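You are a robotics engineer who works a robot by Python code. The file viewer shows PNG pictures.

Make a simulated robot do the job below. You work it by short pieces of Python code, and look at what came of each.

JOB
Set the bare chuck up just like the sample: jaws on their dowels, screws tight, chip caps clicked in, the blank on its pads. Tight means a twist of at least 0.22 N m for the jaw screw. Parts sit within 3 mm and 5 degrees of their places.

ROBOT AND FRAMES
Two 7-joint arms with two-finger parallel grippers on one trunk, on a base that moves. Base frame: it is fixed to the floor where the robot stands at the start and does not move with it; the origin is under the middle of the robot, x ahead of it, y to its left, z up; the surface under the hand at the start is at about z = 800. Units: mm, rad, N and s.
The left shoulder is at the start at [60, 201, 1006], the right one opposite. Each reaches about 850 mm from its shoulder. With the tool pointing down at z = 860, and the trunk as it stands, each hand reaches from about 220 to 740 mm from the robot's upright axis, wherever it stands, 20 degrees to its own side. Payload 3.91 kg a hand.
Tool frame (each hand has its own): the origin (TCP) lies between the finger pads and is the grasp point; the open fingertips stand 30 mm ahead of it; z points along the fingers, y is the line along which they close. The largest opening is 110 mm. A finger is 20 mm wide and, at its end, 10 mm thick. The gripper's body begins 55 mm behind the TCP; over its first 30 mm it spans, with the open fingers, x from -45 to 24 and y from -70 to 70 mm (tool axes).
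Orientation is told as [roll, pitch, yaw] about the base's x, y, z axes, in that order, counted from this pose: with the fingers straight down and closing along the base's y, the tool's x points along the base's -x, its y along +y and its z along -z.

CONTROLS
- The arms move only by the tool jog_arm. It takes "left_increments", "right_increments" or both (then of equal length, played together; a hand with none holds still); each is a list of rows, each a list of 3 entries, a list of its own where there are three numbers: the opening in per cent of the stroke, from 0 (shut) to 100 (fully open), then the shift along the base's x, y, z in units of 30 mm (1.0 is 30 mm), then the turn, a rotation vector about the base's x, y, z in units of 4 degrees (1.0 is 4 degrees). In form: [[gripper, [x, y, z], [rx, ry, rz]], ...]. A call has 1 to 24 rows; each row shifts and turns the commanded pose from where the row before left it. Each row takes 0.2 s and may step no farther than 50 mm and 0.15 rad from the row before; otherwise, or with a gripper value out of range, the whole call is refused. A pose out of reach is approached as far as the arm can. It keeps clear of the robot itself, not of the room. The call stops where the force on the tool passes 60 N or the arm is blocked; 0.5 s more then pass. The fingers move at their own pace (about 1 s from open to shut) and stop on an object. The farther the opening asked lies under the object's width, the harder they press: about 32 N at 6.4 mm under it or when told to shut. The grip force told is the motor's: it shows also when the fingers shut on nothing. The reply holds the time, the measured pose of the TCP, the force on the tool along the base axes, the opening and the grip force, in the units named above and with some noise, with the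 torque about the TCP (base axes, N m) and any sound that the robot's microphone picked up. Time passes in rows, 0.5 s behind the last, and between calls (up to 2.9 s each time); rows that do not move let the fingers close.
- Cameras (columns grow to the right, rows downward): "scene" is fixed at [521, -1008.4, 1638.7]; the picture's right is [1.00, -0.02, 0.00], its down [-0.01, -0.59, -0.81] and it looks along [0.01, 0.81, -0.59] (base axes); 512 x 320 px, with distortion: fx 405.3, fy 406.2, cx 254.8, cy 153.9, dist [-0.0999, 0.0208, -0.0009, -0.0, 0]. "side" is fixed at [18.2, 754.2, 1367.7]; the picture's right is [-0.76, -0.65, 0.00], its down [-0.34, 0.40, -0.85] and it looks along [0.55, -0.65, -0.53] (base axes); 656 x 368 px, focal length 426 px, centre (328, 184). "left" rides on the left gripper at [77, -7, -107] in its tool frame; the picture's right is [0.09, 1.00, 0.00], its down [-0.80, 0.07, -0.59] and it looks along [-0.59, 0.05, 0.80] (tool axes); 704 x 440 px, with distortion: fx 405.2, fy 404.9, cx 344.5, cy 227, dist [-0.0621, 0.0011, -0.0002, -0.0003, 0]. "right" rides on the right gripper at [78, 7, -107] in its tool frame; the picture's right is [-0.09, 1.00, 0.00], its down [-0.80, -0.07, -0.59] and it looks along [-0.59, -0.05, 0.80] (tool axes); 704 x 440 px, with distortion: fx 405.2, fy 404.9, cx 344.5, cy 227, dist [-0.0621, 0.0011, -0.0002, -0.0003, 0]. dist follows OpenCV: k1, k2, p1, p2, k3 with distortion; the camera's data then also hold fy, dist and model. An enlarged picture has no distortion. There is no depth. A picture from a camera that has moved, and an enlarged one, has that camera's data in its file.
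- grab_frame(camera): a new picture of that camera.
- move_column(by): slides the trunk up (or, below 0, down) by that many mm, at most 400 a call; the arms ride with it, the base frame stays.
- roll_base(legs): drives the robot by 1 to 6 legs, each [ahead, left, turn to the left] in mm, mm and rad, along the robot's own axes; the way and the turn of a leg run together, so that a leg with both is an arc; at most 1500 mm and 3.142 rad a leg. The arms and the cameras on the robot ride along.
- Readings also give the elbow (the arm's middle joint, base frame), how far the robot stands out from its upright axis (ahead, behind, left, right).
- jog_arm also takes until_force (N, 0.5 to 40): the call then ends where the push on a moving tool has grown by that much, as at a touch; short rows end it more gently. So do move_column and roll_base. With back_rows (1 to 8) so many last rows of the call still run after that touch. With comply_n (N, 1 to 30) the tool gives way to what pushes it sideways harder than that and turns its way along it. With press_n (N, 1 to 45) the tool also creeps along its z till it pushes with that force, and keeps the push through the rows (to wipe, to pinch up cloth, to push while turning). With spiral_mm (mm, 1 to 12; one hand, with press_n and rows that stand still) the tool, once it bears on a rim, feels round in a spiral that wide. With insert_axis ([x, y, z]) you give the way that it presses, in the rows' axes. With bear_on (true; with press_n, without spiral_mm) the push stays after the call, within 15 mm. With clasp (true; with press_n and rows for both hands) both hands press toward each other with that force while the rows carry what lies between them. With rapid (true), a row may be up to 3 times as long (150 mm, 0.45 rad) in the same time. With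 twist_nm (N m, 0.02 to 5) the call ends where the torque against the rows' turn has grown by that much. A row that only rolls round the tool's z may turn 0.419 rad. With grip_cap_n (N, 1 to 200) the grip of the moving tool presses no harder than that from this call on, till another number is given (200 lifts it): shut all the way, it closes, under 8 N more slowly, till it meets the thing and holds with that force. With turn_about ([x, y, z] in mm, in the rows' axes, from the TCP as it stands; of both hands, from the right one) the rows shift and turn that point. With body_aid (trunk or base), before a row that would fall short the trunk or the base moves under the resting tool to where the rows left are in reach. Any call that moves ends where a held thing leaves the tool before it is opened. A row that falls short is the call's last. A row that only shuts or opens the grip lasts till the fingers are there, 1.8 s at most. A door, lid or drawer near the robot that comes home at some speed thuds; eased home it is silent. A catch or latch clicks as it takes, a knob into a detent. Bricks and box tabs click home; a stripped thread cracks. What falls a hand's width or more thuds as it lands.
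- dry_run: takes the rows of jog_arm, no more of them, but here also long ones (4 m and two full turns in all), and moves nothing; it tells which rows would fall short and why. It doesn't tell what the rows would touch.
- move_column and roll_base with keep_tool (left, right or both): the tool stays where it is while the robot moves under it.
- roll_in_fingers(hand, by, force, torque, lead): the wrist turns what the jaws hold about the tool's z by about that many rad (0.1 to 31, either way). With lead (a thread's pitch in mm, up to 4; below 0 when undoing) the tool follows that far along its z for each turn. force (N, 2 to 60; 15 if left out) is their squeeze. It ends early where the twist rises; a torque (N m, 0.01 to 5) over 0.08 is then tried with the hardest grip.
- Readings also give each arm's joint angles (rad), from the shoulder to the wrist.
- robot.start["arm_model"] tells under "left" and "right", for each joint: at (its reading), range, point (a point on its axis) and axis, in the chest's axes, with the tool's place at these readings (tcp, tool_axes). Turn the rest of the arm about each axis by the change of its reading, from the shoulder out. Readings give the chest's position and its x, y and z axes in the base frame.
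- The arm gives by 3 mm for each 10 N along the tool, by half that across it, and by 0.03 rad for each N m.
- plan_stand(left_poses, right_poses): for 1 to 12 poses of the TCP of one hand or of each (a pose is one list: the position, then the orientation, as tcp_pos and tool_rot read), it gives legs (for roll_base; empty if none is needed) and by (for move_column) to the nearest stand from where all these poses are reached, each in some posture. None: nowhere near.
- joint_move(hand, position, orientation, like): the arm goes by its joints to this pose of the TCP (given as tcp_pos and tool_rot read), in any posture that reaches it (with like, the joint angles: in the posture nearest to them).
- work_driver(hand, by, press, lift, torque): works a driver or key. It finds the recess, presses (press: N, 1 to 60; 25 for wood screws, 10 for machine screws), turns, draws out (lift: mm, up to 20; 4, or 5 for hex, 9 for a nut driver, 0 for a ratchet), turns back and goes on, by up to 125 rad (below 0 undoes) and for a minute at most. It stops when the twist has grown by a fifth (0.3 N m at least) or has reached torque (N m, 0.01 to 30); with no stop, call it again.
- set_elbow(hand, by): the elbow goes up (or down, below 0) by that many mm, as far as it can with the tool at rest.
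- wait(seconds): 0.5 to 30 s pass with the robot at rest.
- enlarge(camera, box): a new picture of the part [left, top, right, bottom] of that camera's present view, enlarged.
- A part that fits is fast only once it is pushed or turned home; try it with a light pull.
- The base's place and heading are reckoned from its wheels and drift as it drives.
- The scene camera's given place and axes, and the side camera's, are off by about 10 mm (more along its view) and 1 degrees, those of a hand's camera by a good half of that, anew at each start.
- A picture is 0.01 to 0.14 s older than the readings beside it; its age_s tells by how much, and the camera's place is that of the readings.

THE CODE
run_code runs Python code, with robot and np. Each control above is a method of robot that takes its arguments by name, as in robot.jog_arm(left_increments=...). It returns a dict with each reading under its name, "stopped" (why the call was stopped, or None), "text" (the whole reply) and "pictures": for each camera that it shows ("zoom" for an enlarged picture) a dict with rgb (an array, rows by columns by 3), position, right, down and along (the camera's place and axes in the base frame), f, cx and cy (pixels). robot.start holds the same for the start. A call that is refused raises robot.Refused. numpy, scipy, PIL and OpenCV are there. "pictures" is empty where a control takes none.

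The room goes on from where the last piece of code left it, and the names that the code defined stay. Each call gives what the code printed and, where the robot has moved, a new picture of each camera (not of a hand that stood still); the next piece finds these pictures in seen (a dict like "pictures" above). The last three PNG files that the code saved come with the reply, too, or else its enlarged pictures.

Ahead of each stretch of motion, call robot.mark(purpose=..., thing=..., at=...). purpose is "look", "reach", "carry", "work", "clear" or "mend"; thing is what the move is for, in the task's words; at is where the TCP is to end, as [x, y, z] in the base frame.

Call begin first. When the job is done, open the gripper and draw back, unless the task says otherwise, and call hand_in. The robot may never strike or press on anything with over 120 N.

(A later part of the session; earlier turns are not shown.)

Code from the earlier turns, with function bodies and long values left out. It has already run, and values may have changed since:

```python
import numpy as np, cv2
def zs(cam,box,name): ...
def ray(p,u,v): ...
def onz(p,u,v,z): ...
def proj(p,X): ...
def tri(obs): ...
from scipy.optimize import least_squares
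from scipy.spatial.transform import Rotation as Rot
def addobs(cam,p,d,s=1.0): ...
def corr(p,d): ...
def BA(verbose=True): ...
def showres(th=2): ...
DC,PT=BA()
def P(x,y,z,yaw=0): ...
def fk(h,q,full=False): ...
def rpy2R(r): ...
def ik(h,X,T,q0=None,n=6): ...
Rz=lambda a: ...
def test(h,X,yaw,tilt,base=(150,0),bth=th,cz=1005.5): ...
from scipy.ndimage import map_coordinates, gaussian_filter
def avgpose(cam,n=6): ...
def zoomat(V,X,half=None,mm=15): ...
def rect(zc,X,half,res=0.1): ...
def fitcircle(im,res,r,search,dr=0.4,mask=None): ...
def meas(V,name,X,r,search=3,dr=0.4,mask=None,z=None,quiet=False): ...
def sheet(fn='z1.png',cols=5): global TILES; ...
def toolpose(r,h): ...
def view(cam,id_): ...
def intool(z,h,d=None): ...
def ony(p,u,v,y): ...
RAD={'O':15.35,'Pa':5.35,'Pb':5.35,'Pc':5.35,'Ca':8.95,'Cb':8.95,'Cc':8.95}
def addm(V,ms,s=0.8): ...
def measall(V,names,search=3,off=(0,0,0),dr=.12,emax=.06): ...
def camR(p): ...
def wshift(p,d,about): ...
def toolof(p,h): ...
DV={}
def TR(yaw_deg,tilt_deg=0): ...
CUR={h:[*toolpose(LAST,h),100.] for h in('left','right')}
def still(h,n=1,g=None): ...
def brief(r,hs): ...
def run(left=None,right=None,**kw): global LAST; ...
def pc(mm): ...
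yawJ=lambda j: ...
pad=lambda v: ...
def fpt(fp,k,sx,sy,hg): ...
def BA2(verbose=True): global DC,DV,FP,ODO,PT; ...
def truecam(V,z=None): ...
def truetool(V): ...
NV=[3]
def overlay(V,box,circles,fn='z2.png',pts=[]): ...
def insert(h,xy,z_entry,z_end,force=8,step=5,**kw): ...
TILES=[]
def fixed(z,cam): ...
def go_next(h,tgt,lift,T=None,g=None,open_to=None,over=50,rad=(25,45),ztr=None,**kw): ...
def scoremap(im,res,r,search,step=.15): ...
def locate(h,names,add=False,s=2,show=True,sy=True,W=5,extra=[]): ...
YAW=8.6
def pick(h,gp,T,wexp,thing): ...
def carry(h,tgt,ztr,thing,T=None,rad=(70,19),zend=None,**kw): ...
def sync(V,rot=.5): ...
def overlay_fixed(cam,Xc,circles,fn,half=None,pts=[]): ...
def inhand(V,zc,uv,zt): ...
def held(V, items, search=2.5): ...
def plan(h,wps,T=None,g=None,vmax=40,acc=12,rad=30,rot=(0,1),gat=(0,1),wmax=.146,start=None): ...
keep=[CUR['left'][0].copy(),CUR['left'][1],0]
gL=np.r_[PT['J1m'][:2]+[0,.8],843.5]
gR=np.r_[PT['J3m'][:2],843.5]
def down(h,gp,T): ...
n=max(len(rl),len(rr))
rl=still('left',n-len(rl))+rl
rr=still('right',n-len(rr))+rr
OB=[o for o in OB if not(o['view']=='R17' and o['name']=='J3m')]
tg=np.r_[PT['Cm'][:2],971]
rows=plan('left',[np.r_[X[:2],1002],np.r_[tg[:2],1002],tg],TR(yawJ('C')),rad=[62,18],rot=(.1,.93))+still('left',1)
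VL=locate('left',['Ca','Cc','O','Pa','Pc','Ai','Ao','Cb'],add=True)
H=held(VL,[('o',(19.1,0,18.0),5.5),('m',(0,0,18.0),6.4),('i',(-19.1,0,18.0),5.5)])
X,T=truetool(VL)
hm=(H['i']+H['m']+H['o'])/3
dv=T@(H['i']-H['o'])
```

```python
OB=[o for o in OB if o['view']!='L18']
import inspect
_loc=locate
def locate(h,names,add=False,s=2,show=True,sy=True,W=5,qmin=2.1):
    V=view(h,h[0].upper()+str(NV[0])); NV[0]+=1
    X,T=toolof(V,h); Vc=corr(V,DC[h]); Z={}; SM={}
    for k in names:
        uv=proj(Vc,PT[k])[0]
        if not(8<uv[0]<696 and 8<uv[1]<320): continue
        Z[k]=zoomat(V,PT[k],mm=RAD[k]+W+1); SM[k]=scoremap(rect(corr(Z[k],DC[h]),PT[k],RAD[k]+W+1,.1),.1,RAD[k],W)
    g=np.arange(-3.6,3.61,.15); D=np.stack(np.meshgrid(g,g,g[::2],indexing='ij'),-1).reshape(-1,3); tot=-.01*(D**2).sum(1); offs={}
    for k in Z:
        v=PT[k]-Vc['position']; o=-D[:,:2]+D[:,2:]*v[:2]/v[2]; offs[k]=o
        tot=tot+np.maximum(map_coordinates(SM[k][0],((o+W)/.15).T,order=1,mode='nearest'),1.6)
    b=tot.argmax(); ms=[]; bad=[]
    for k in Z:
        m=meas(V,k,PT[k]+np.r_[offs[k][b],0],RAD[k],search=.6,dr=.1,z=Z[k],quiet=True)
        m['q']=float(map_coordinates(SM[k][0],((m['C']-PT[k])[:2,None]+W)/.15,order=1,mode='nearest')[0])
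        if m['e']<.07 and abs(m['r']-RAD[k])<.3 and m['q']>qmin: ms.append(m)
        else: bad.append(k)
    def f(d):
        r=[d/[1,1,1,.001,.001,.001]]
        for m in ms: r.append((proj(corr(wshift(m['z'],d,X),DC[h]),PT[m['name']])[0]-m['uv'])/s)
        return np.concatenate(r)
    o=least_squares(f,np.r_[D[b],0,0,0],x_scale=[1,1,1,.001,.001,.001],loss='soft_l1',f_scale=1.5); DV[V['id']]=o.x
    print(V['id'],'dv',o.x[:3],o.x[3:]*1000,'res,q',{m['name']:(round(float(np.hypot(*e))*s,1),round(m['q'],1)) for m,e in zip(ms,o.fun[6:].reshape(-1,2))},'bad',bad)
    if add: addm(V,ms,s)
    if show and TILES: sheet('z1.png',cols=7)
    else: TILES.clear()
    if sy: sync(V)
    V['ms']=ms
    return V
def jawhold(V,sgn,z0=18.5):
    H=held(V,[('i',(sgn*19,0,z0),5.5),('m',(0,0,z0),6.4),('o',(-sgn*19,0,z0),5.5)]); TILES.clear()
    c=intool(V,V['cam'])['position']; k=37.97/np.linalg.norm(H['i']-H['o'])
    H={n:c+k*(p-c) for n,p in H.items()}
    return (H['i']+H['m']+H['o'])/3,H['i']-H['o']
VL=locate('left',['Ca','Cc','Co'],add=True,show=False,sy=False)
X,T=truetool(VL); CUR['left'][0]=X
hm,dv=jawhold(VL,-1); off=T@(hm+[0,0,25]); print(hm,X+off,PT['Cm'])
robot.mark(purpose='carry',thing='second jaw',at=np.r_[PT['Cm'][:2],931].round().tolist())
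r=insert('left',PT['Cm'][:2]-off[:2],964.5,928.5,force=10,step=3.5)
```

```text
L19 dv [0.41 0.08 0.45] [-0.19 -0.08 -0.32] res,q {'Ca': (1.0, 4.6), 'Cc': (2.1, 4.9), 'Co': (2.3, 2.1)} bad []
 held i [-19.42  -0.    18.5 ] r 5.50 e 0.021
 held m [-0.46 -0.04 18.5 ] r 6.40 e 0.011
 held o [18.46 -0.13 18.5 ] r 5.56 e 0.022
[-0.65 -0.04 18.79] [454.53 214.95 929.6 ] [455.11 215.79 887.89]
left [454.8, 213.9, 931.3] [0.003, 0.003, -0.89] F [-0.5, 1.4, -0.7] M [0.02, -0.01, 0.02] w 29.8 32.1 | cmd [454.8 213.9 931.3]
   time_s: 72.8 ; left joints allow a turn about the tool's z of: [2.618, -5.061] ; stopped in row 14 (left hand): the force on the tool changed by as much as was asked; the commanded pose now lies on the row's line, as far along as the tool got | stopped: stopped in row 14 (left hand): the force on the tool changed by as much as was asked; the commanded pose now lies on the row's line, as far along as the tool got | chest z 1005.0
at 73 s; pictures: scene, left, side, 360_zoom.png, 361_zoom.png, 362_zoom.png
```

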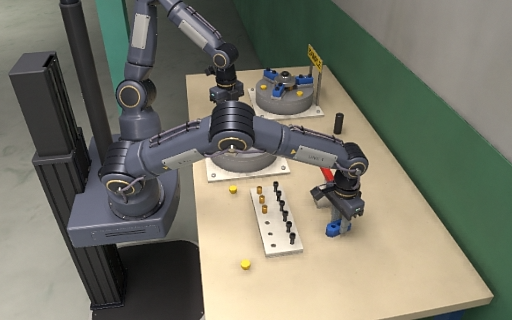

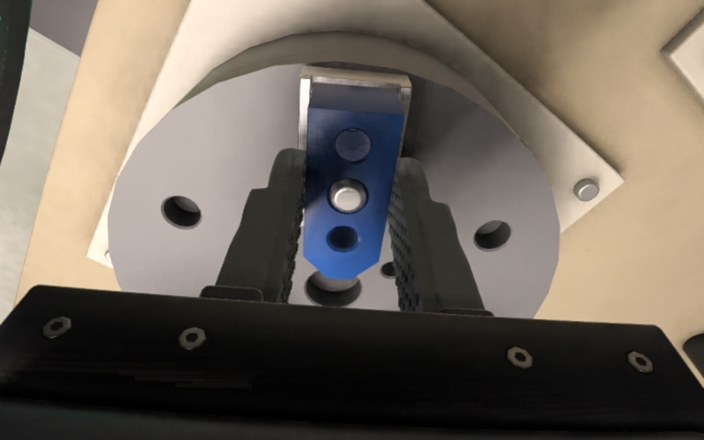

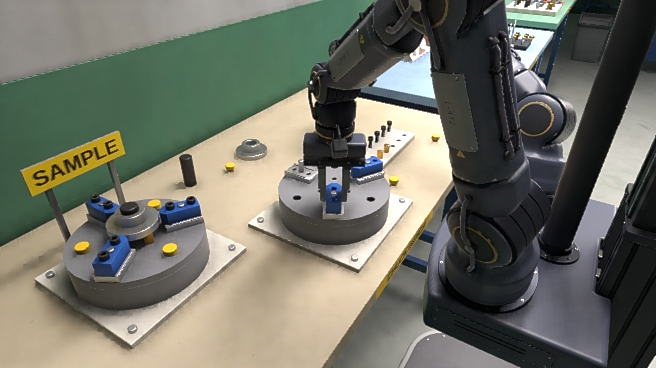

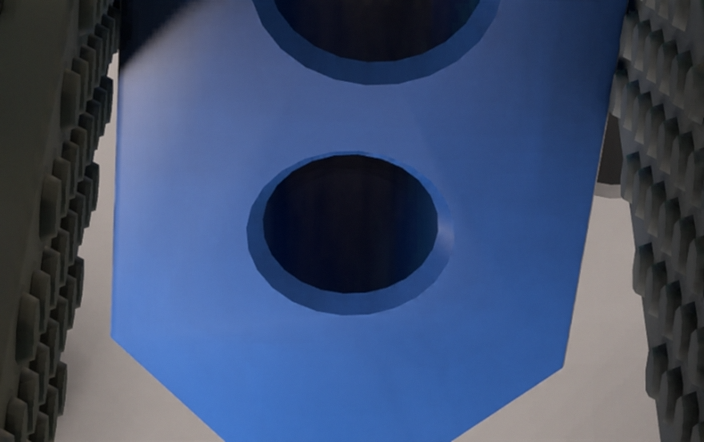

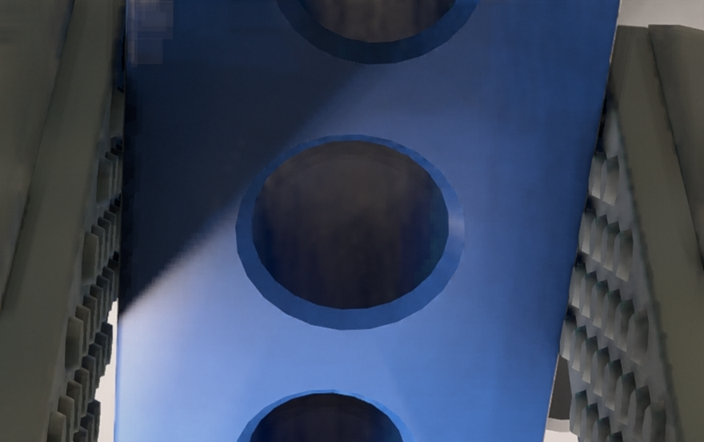

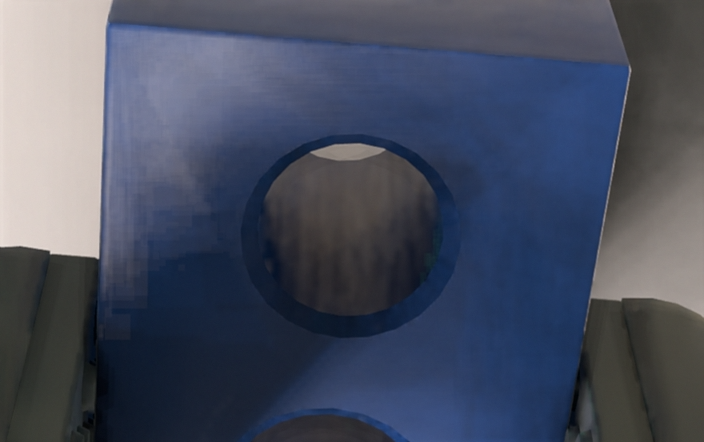

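```python
X=CUR['left'][0]
rl=still('left',1,pc(50)); CUR['left'][2]=pc(50)
rl+=plan('left',[X+[0,0,65],[430,480,1000]],rad=35)
X=CUR['right'][0]; tg=np.r_[PT['Am'][:2],971]
rr=still('right',1)+plan('right',[np.r_[X[:2],1008],np.r_[tg[:2],1002],tg],TR(yawJ('A')+180),rad=[52,18],rot=(.2,.93))+still('right',1)
print(len(rl),len(rr))
robot.mark(purpose='carry',thing='third jaw (left hand draws aside)',at=np.r_[tg[:2],931].round().tolist())
r=run(left=rl,right=rr)
VR=locate('right',['Cb','Cc','O','Pb','Pc'],add=True)
X,T=truetool(VR); hm,dv=jawhold(VR,1); off=T@(hm+[0,0,25]); dv=T@dv; print(hm,X+off,PT['Am'],np.degrees(np.arctan2(dv[1],dv[0])),yawJ('A'))
```

```text
13 20
left [427.1, 481.7, 1001.1] [0.001, 0.003, -0.89] F [-0.2, 0.3, -0.7] M [0.0, -0.01, 0.01] w 49.7 0.0 | cmd [ 430.  480. 1000.]
right [590.7, 162.9, 968.3] [0.002, -0.001, 0.155] F [0.4, 1.3, -1.1] M [0.02, 0.02, -0.03] w 30.0 31.8 | cmd [592.42 162.57 971.  ]
   time_s: 78.0 ; left joints allow a turn about the tool's z of: [1.571, -4.363] ; right joints allow a turn about the tool's z of: [2.967, -4.189] | stopped: None | chest z 1005.9
R20 dv [0.02 1.05 0.67] [ 0.23  0.05 -0.79] res,q {'Cb': (1.7, 4.0), 'Cc': (2.1, 3.5)} bad []
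sync right [-0.64 -0.04 -1.61] [ 1.46 -2.68  5.99]
 held i [18.93 -0.03 18.5 ] r 5.54 e 0.018
 held m [-0.05  0.01 18.5 ] r 6.44 e 0.022
 held o [-18.98  -0.    18.5 ] r 5.51 e 0.018
[-0.18 -0.02 18.74] [592.08 162.6  925.65] [592.42 162.57 887.9 ] -170.9068811819705 -171.29053271109075
at 78 s; pictures: scene, right, left, side, z1.png
```

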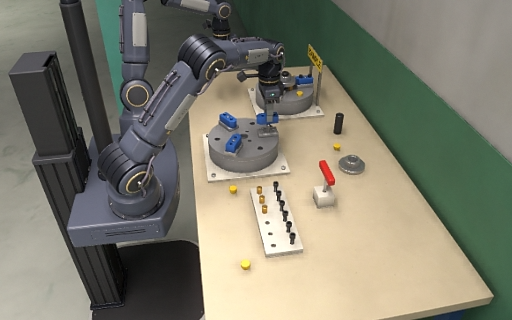

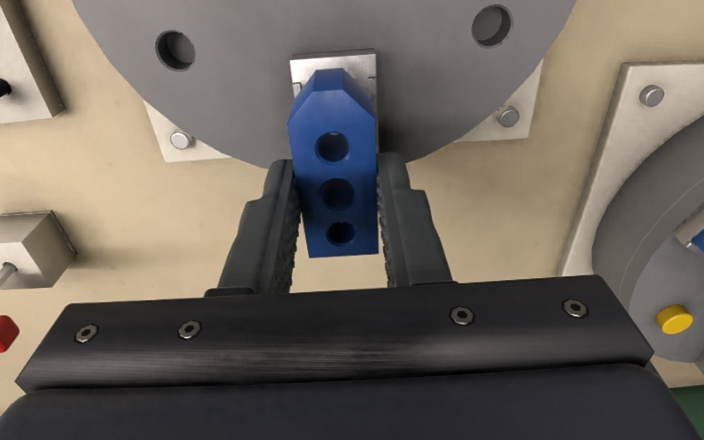

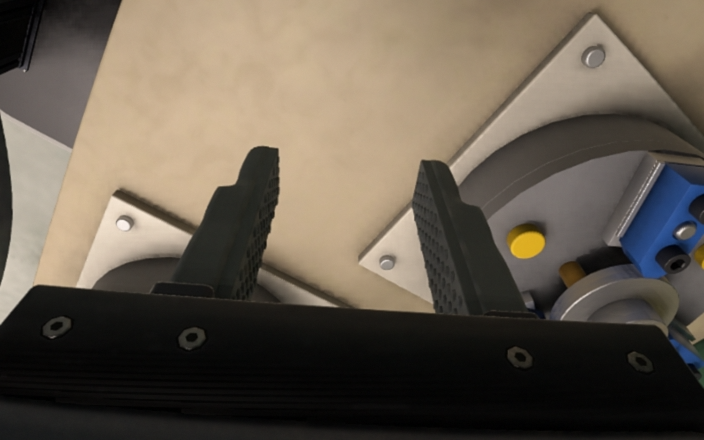

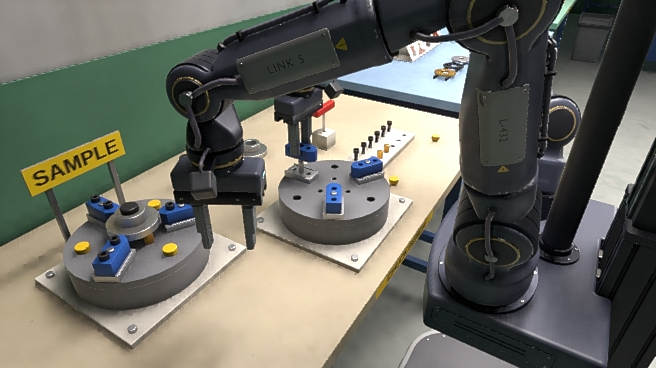

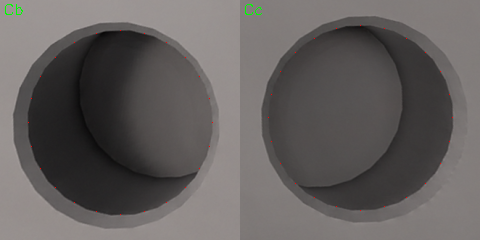

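```python
def insert(h,xy,z_entry,z_end,force=8,step=5,dyaw=0,step2=3.5,**kw):
    X=CUR[h][0]; g=CUR[h][2]; rows=[]
    p=np.r_[xy,z_entry]; n=max(1,int(np.ceil(np.linalg.norm(p-X)/step)))
    for i in range(n):
        a0,a1=1-(1-i/n)**2,1-(1-(i+1)/n)**2
        rows.append([g,[*((p-X)[:2]*(a1-a0)/30),(p-X)[2]/n/30],[0,0,dyaw/4/n]])
    m=int(np.ceil((z_entry-z_end)/step2))
    rows+=[[g,[0,0,-(z_entry-z_end)/m/30],[0,0,0]]]*m
    return run(**{h:rows},until_force=force,**kw)
robot.mark(purpose='carry',thing='third jaw',at=np.r_[PT['Am'][:2],931].round().tolist())
r=insert('right',PT['Am'][:2]-off[:2],964.5,928.5,force=10,step=3.5,dyaw=-.35)
overlay_fixed('side',PT['Am']+[0,0,15],[],'z1.png');overlay_fixed('side',PT['Cm']+[0,0,15],[],'z2.png');overlay_fixed('scene',PT['O']+[0,0,15],[],'z3.png',half=32);
```

```text
right [592.3, 162.3, 931.5] [0.002, 0.001, 0.148] F [-4.4, -0.2, 4.2] M [0.03, 0.02, 0.0] w 30.0 32.0 | cmd [592.13 162.5  928.5 ]
   time_s: 81.0 ; right joints allow a turn about the tool's z of: [2.967, -4.189] | stopped: None | chest z 1005.7
at 81 s; pictures: scene, right, side, z1.png, z2.png, z3.png
```

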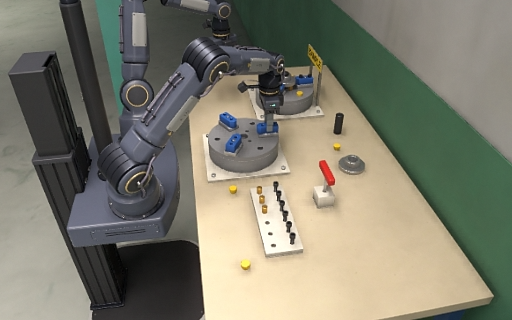

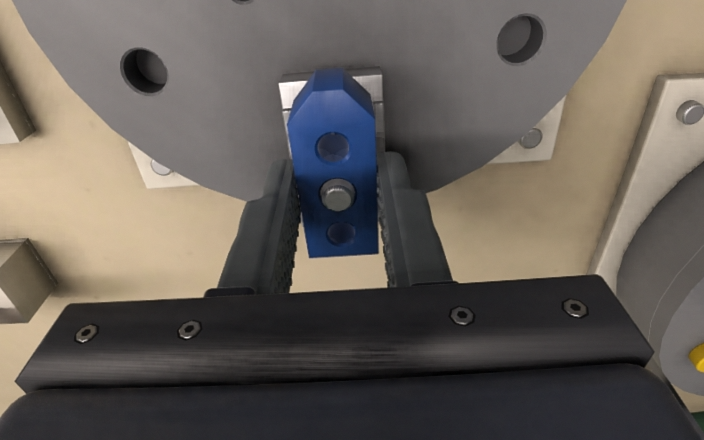

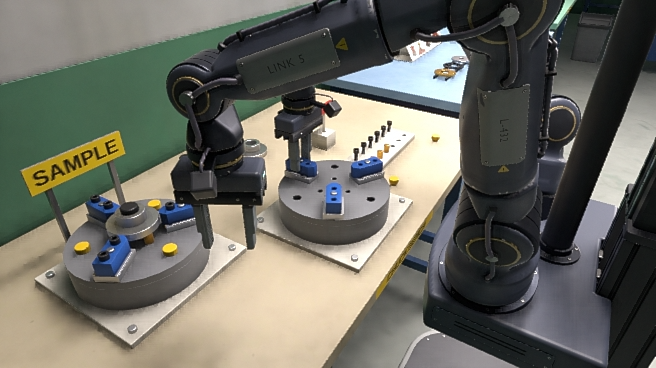

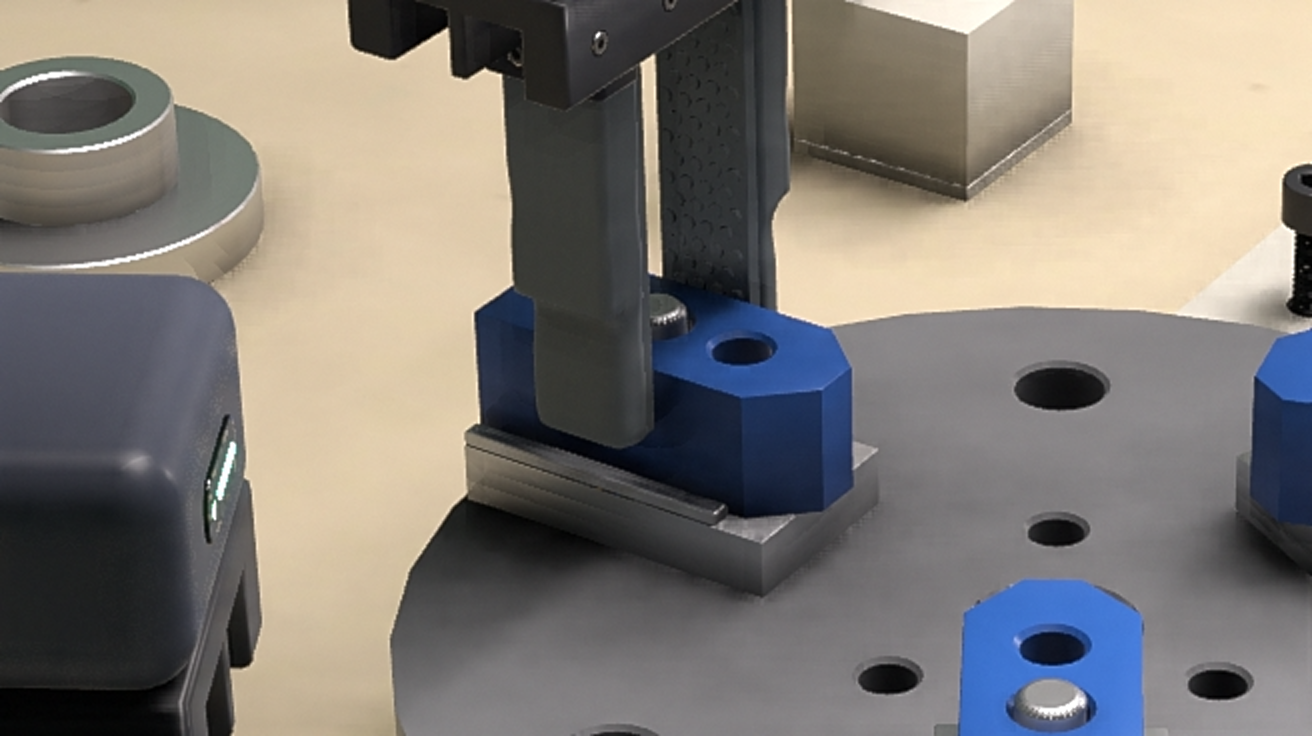

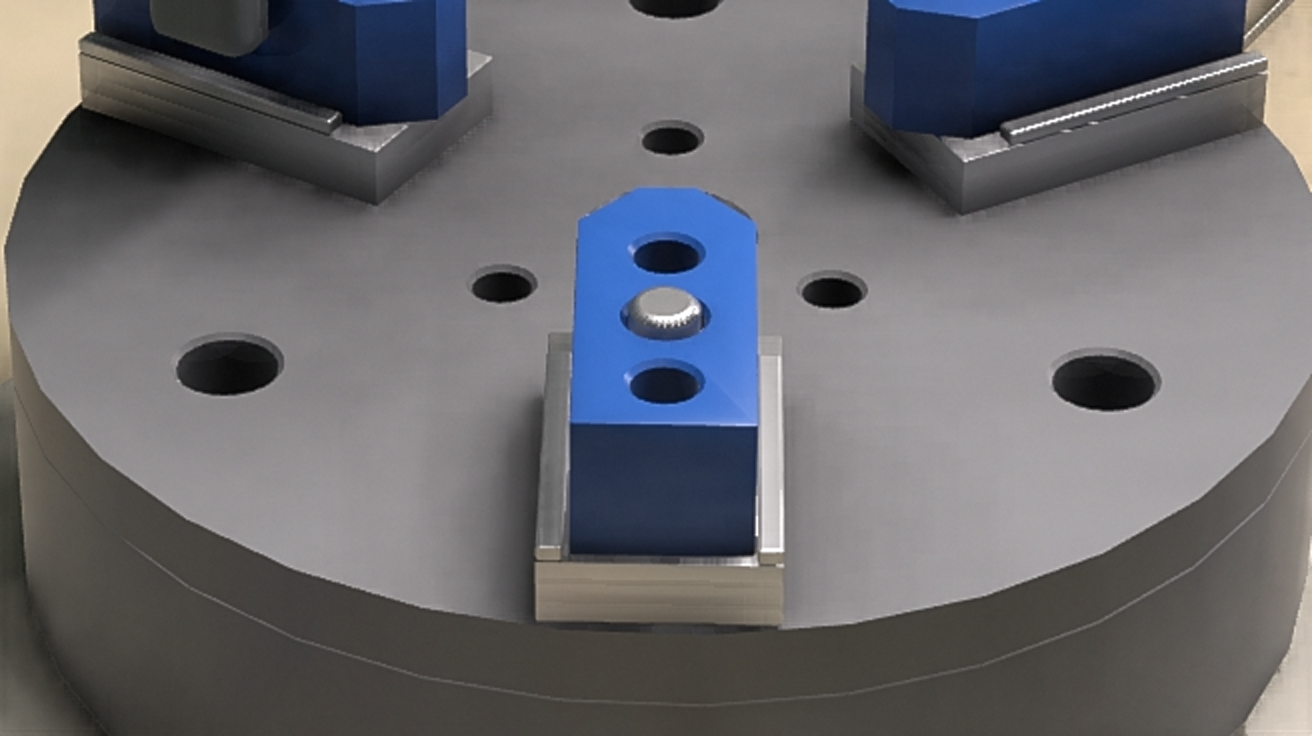

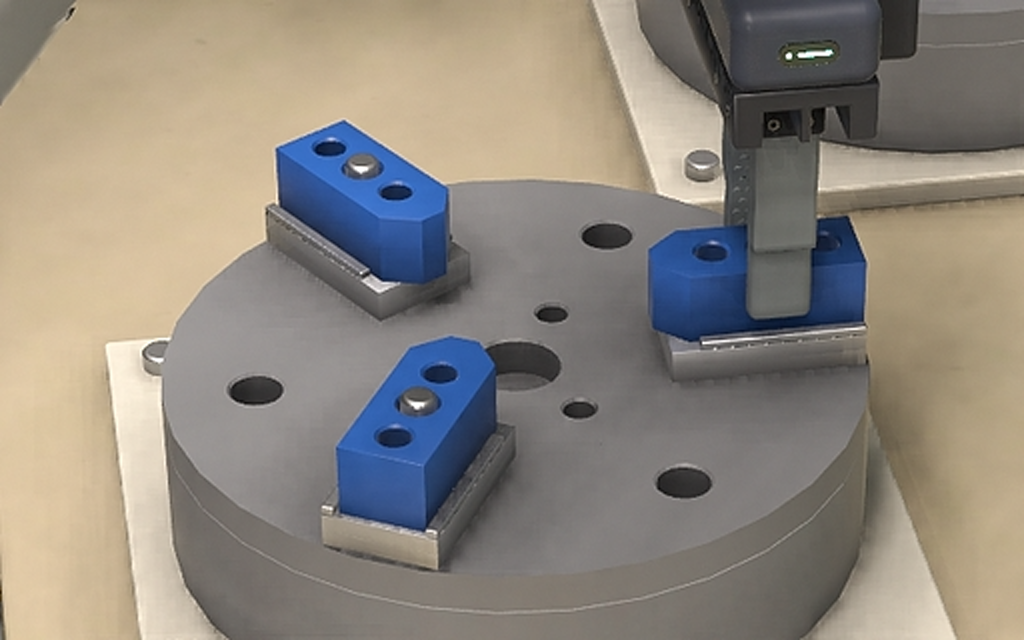

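```python
CUR['right'][0][2]=929.5
robot.mark(purpose='reach',thing='first jaw screw',at=np.r_[PT['S1'][:2],871].round().tolist())
r=run(right=go_next('right',np.r_[PT['S1'][:2],892],48,T=TR(YAW),open_to=46,g=pc(30),gat=(.3,1),over=75,rad=(22,50))+still('right',1,pc(30)))
V=locate('right',['S1','S2','S3','S4','Pd1','Pd2','Pd3','Cb','Bo'],add=False)
print(CUR['right'][0],PT['S1'])
```

```text
right [607.6, -64.5, 892.9] [0.004, 0.0, 0.148] F [-0.6, -0.5, -0.9] M [0.0, 0.02, -0.02] w 30.0 0.0 | cmd [606.96 -62.79 892.  ]
   time_s: 85.3 ; right joints allow a turn about the tool's z of: [3.665, -3.84] | stopped: None | chest z 1006.3
R21 dv [-0.81 -0.49  0.5 ] [ 0.01  0.11 -0.17] res,q {'S1': (1.0, 3.5), 'S2': (0.4, 3.6), 'S3': (1.1, 3.7), 'S4': (0.4, 3.5), 'Pd1': (0.1, 2.9), 'Pd2': (0.2, 3.6), 'Pd3': (1.1, 4.1)} bad []
sync right [ 1.61 -1.3   1.66] [ 4.51 -0.39 -2.16]
[608.57 -64.09 893.66] [606.96 -62.79 849.69]
at 85 s; pictures: scene, right, side, z1.png
```

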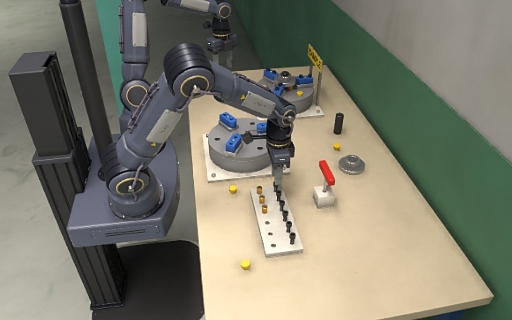

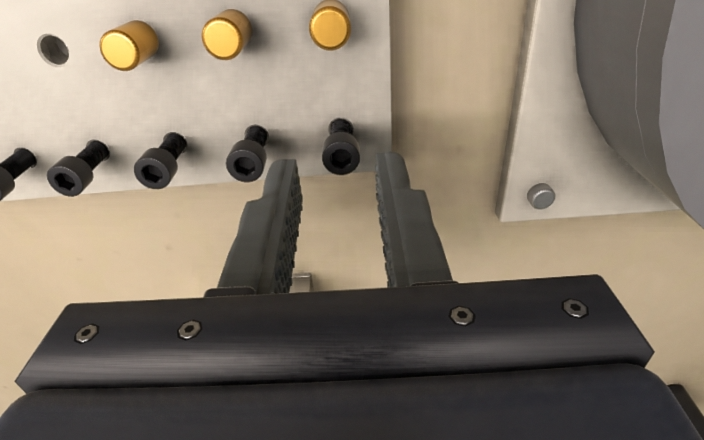

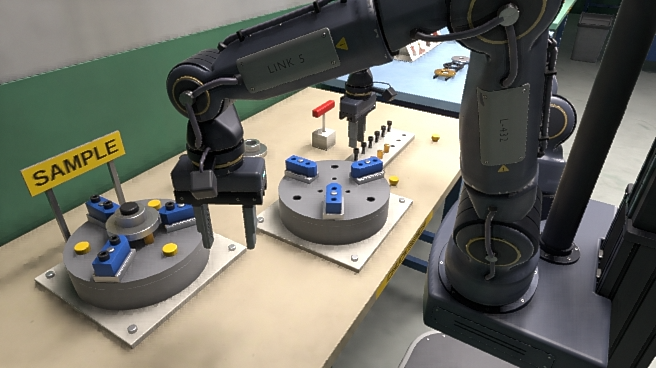

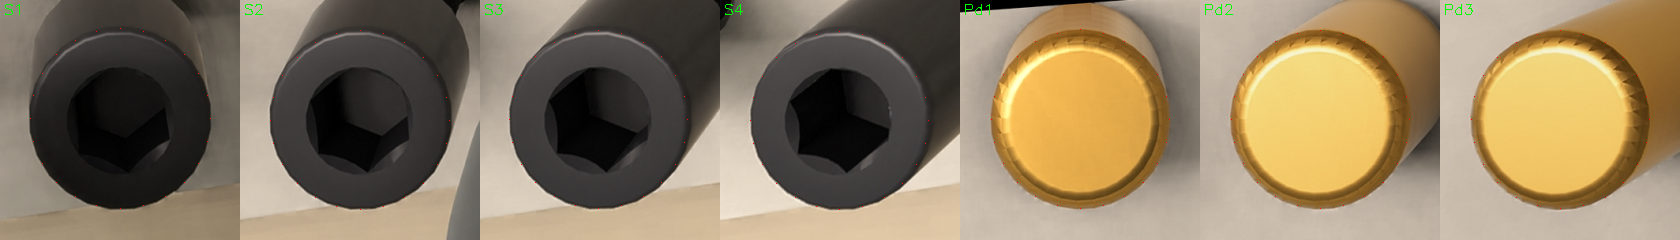

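```python
for s in 'ABC':
    for k in 'io': PT['j'+s+k]=PT[s+k]+[0,0,25.2]; RAD['j'+s+k]=5.5
def pick2(h,name,ztcp,T,wexp,thing,refs,tol=.7):
    gp=np.r_[PT[name][:2],ztcp]
    robot.mark(purpose='reach',thing=thing,at=np.round(gp).tolist())
    r=run(**{h:down(h,gp,T)}); assert not r['stopped']
    V=locate(h,refs,show=False); X,Tt=truetool(V); e=PT[name]-(X+Tt@[0,0,X[2]-PT[name][2]]); el=Tt.T@e
    print('  centring',el[:2],'z',X[2])
    rows=[]
    if len(V['ms'])>=1 and(abs(el[1])>tol or abs(el[0])>2): rows=[[CUR[h][2],[e[0]/30*.9,e[1]/30*.9,0],[0,0,0]]]
    r=run(**{h:rows+still(h,1,0)})
    assert not r['stopped'] and wexp-3.6<r[h+'_gripper_width']<wexp+1, 'grip'
    return X[2]
def carry2(h,tgt,ztr,thing,T=None,rad=(70,18),zend=None,slow=(3,5,8),**kw):
    X,T0,g=CUR[h]
    robot.mark(purpose='carry',thing=thing,at=np.round(np.r_[tgt[:2],tgt[2] if zend is None else zend]).tolist())
    rows=[[g,[0,0,d/30],[0,0,0]] for d in slow]
    rows+=plan(h,[np.r_[X[:2],ztr[0]],np.r_[tgt[:2],ztr[1]],tgt],T,rad=list(rad),start=[X+[0,0,sum(slow)],T0,g],**kw)
    return run(**{h:rows+still(h,1)})
zg=pick2('right','S1',871,TR(YAW),16,'first jaw screw',['S1','S2','S3','Pd1','Pd2'])
r=carry2('right',np.r_[PT['Co'][:2],992],(1015,1020),'first jaw screw',zend=955)
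V=locate('right',['Ca','Pa','O','Pb','Cc','Pc','jBi','jBo','jCo','Cb'])
X,T=truetool(V); zt=zg-849.7
H=held(V,[('head',(0,0,zt),8)]); sheet('z3.png')
zc=overlay(V,[270,95,420,215],[(X+T@H['head'],8,(255,0,0)),(X+T@(H['head']+[0,0,45]),5,(255,0,0)),(PT['jCo'],5.5,(0,255,0))])
overlay_fixed('side',PT['jCo']+[0,0,15],[(X+T@(H['head']+[0,0,45]),5,(255,0,0)),(PT['jCo'],5.5,(0,255,0))],'z3.png');
```

```text
right [606.2, -62.7, 869.1] [0.004, 0.0, 0.148] F [-0.8, 0.2, 0.5] M [0.02, -0.01, 0.01] w 30.0 0.0 | cmd [606.96 -62.79 871.  ]
   time_s: 86.3 ; right joints allow a turn about the tool's z of: [3.665, -4.014] | stopped: None | chest z 1006.3
R22 dv [ 0.68 -0.51  0.98] [ 0.06  0.02 -0.05] res,q {'S1': (1.8, 4.1), 'S2': (0.6, 3.3), 'S3': (0.3, 3.9), 'Pd1': (0.3, 3.2), 'Pd2': (0.6, 3.8)} bad []
sync right [-0.25  0.58 -0.5 ] [ 3.18 -0.09 -1.42]
  centring [-0.15 -0.67] z 870.5047163267471
right [605.5, -62.2, 869.1] [0.002, 0.001, 0.148] F [-0.24, 0.03, -0.16] M [0.01, 0.02, 0.02] w 15.1 32.0 | cmd [606.71 -62.21 870.5 ]
   time_s: 87.1 ; right joints allow a turn about the tool's z of: [3.665, -4.014] | stopped: None | chest z 1006.3
right [443.4, 231.7, 991.3] [0.002, 0.001, 0.148] F [-0.7, 0.2, -0.1] M [0.0, 0.01, -0.01] w 14.7 32.2 | cmd [443.2  230.61 992.  ]
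   time_s: 91.1 ; right joints allow a turn about the tool's z of: [2.793, -4.538] | stopped: None | chest z 1005.4
R23 dv [-1.65 -0.6  -0.03] [ 0.29  0.06 -0.24] res,q {'Ca': (1.7, 3.9), 'Pa': (1.0, 5.2), 'O': (0.4, 3.8), 'Pb': (0.8, 6.2), 'Cc': (0.6, 3.3), 'Pc': (0.3, 4.6), 'jBi': (11.9, 4.7), 'Cb': (1.6, 6.0)} bad ['jCo']
sync right [-0.74  1.21 -0.08] [ 0.43 -1.73 -1.25]
 held head [ 0.4   0.07 20.8 ] r 7.77 e 0.023
at 91 s; pictures: scene, right, side, z1.png, z2.png, z3.png
```

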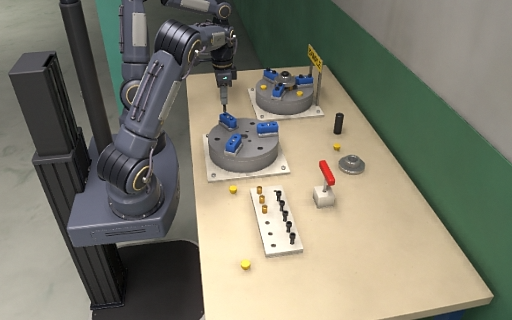

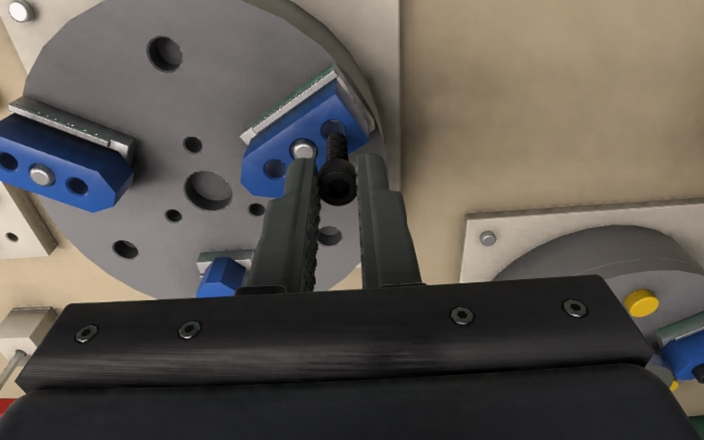

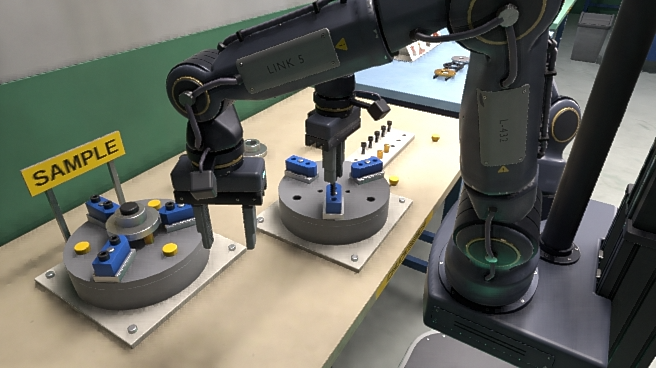

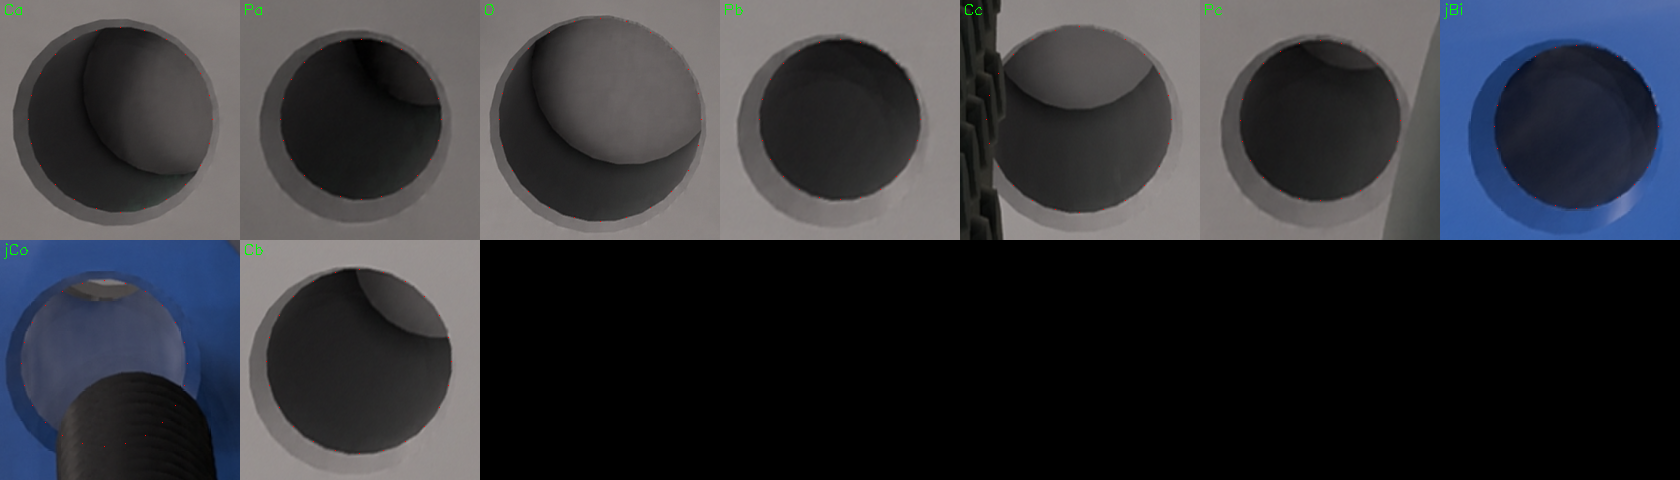

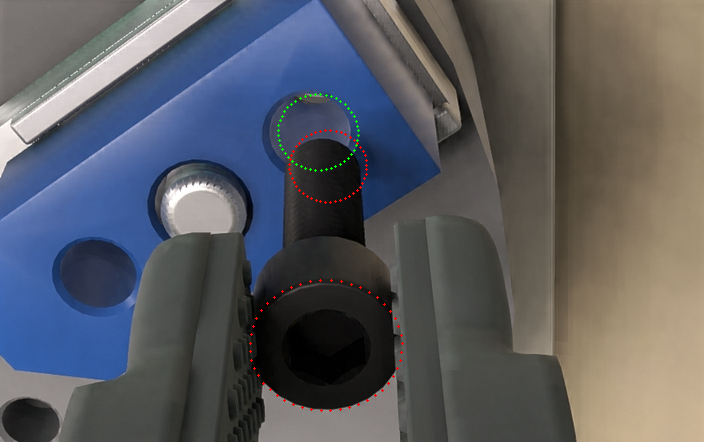

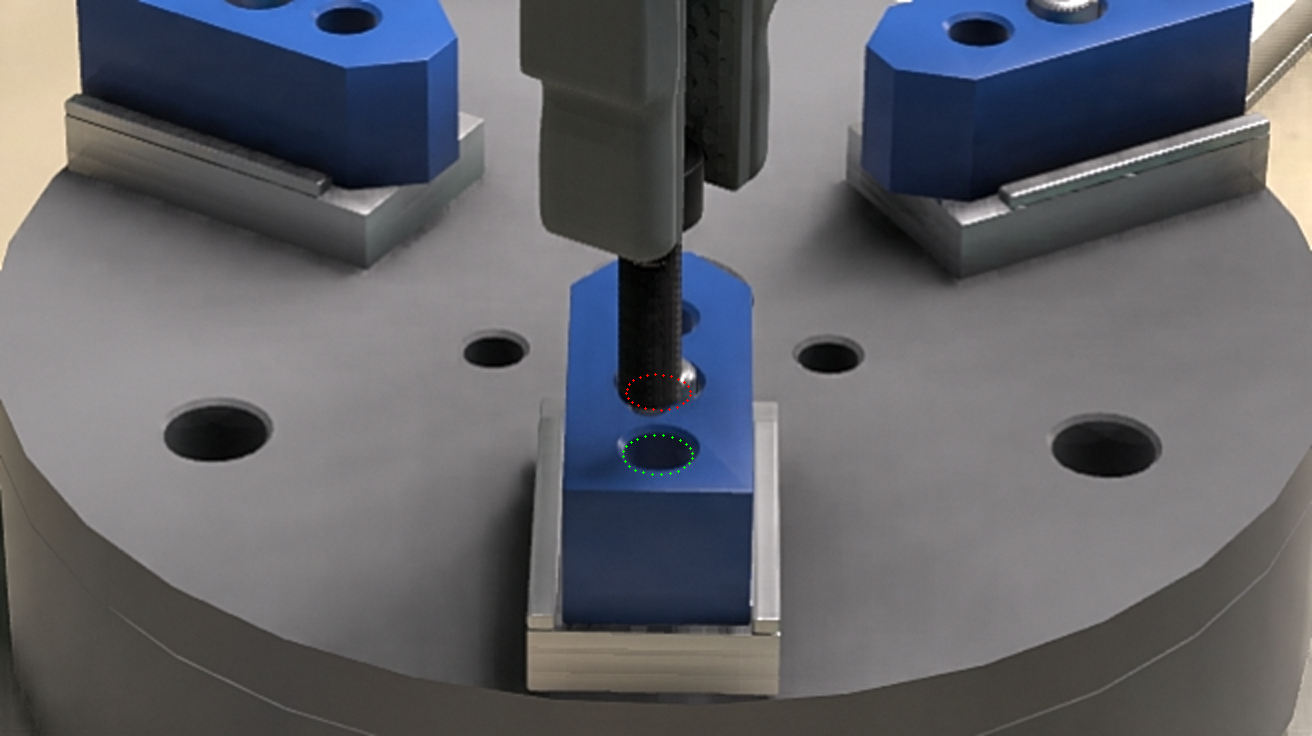

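```python
hole=onz(zc,312,132.5,PT['jCo'][2]); tip=inhand(V,zc,(323,174),zt+46)
print(hole,PT['jCo'],tip,X+T@tip)
off=T@(tip*[.8,1,1])
robot.mark(purpose='carry',thing='first jaw screw',at=np.r_[PT['Co'][:2],955].round().tolist())
r=insert('right',(hole[:2]*.7+PT['jCo'][:2]*.3)-off[:2],983,945,force=7,step=3.5)
overlay_fixed('side',PT['jCo']+[0,0,15],[],'z3.png');
```

```text
[443.23 229.8  913.09] [443.2  230.61 913.09] [-1.02 -0.7  66.8 ] [443.7  231.42 925.11]
right [440.9, 229.9, 951.4] [0.004, 0.001, 0.148] F [1.0, 0.1, -0.6] M [0.04, 0.01, -0.02] w 14.7 32.3 | cmd [440.9 229.9 951.4]
   time_s: 94.5 ; right joints allow a turn about the tool's z of: [2.793, -4.538] ; stopped in row 14 (right hand): the force on the tool changed by as much as was asked; the commanded pose now lies on the row's line, as far along as the tool got | stopped: stopped in row 14 (right hand): the force on the tool changed by as much as was asked; the commanded pose now lies on the row's line, as far along as the tool got | chest z 1005.3
at 95 s; pictures: scene, right, side, z3.png
```

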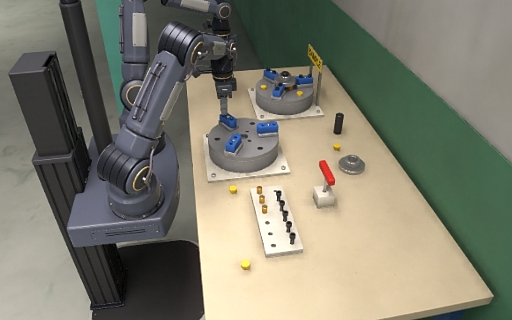

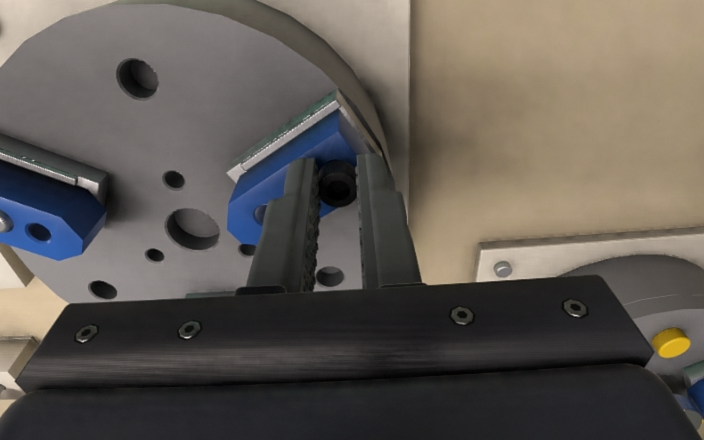

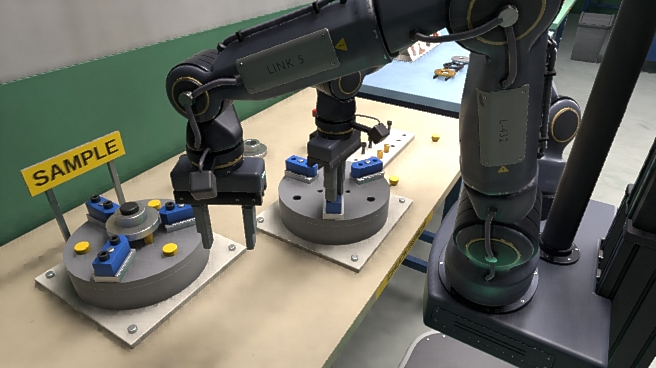

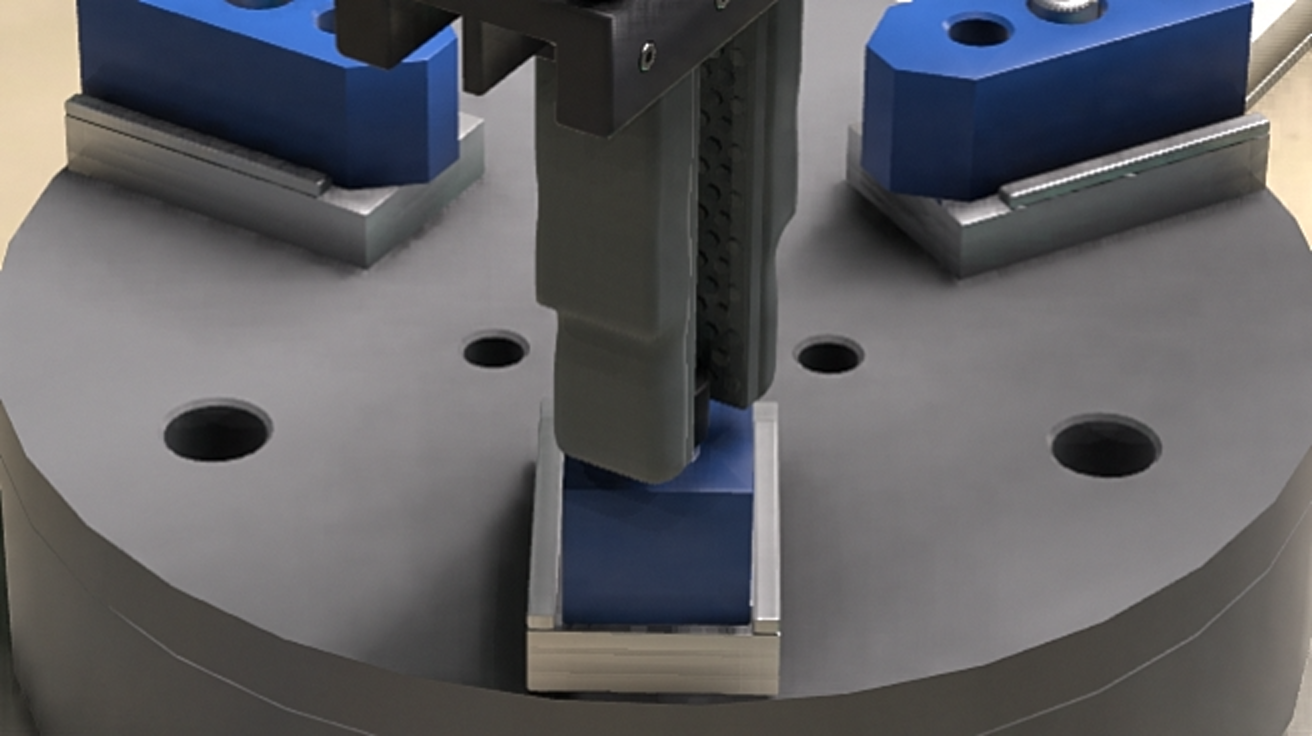

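```python
def screw_fetch(name,hole,thing,refs,refs2,lift=42,open_to=26):
    robot.mark(purpose='reach',thing=thing,at=np.r_[PT[name][:2],871].round().tolist())
    r=run(right=go_next('right',np.r_[PT[name][:2],892],lift,T=TR(YAW),open_to=open_to,g=pc(30),gat=(.3,1),over=80,rad=(22,50))+still('right',1,pc(30)))
    assert not r['stopped']
    V=locate('right',refs,show=False); assert len(V['ms'])>=2
    zg=pick2('right',name,871,TR(YAW),16,thing,refs)
    r=carry2('right',np.r_[PT[hole][:2],994],(1020,1022),thing,zend=951); assert not r['stopped']
    return screw_look(hole,refs2,zg-849.7)
def screw_look(hole,refs2,zt):
    V=locate('right',refs2,show=False); X,T=truetool(V); Xn,Tn=toolof(V,'right')
    H=held(V,[('head',(0,0,zt),7.9)],search=2)
    yw=np.radians(YAW); mk=lambda A:np.cos(A-yw)<.25
    m=meas(V,'tip',Xn+Tn@np.r_[H['head'][:2],zt+45],4.9,search=2.5,dr=.1,mask=mk,quiet=True)
    tip=Tn.T@(m['C']-Xn)
    m2=meas(V,'hole',PT['j'+hole]+(Xn-X),5.5,search=1.3,dr=.05,mask=mk,quiet=True); hc=m2['C']-(Xn-X)
    print('tip',tip,'r',round(m['r'],2),'world',X+T@tip,'hole',hc,'vs',PT['j'+hole]); sheet('z1.png')
    zc=overlay(V,[270,95,420,215],[(X+T@H['head'],8,(255,0,0)),(X+T@tip,4.9,(255,0,0)),(hc,5.5,(0,255,0))])
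    return dict(V=V,zc=zc,tip=tip,head=H['head'],hc=hc,hole=hole,zt=zt,T=T)
def screw_in(d,thing):
    p=d['tip'].copy(); p[:2]=.8*p[:2]+.2*d['head'][:2]; off=d['T']@p
    robot.mark(purpose='carry',thing=thing,at=np.r_[PT[d['hole']][:2],951].round().tolist())
    r=insert('right',(d['hc'][:2]*.7+PT[d['hole']][:2]*.3)-off[:2],984,946,force=7,step=3.5)
    print('head top',r['right_tcp_pos'][2]-d['zt']); return r['right_tcp_pos'][2]-d['zt']
CH=['Ca','Pa','O','Pb','Cc','Pc','Cb']
d=screw_fetch('S2','Ci','second jaw screw',['S2','S3','S4','Pd1','Pd2','Pd3'],CH)
```

```text
right [612.8, -104.9, 890.6] [0.004, 0.003, 0.148] F [-0.1, 0.4, 0.1] M [-0.01, 0.0, -0.01] w 29.9 0.1 | cmd [ 613.35 -104.23  892.  ]
   time_s: 99.6 ; right joints allow a turn about the tool's z of: [3.84, -3.84] | stopped: None | chest z 1007.0
R24 dv [ 0.06 -0.01  0.86] [ 0.13  0.03 -0.27] res,q {'S2': (1.3, 3.7), 'S3': (1.5, 3.6), 'S4': (1.6, 3.8), 'Pd1': (0.1, 3.2), 'Pd2': (0.1, 2.8), 'Pd3': (1.1, 3.7)} bad []
sync right [ 0.49 -0.56 -0.49] [ 3.41  2.23 -1.58]
right [614.5, -103.3, 869.4] [0.004, 0.003, 0.148] F [1.4, -0.3, -0.6] M [0.02, 0.01, -0.01] w 29.9 0.1 | cmd [ 613.35 -104.23  871.  ]
   time_s: 100.8 ; right joints allow a turn about the tool's z of: [3.84, -3.84] | stopped: None | chest z 1007.0
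R25 dv [ 1.35 -0.4  -1.15] [ 0.21  0.03 -0.31] res,q {'S2': (1.7, 3.5), 'S3': (1.4, 3.7), 'S4': (1.4, 3.9), 'Pd1': (0.6, 3.2), 'Pd2': (0.5, 3.5), 'Pd3': (0.8, 4.0)} bad []
sync right [ 1.99  0.48 -0.99] [ 3.19  2.14 -2.17]
  centring [ 2.01 -0.25] z 870.0051355108994
right [614.0, -103.6, 869.9] [0.001, 0.005, 0.154] F [1.0, -0.4, -0.1] M [0.01, -0.01, 0.04] w 14.6 31.9 | cmd [ 613.59 -104.24  870.01]
   time_s: 101.7 ; right joints allow a turn about the tool's z of: [3.84, -3.84] | stopped: None | chest z 1007.0
right [464.5, 200.2, 995.1] [-0.001, 0.005, 0.154] F [0.0, 0.3, 0.4] M [0.03, 0.01, 0.0] w 14.6 32.2 | cmd [467.02 200.95 994.  ]
   time_s: 106.4 ; right joints allow a turn about the tool's z of: [2.793, -4.538] | stopped: None | chest z 1006.4
R26 dv [-0.27  0.68 -0.19] [0.1  0.04 0.1 ] res,q {'Ca': (0.3, 3.1), 'Pa': (0.4, 4.2), 'O': (0.1, 3.0), 'Pb': (0.3, 5.5), 'Cb': (0.3, 5.7)} bad ['Cc', 'Pc']
sync right [-1.78  1.04  1.39] [-3.61  1.74  3.3 ]
 held head [ 0.71  0.03 20.31] r 7.87 e 0.023
tip [-0.22 -0.32 65.3 ] r 4.99 world [465.32 201.58 930.09] hole [467.45 199.97 913.09] vs [467.02 200.95 913.09]
at 106 s; pictures: scene, right, side, z1.png, z2.png
```

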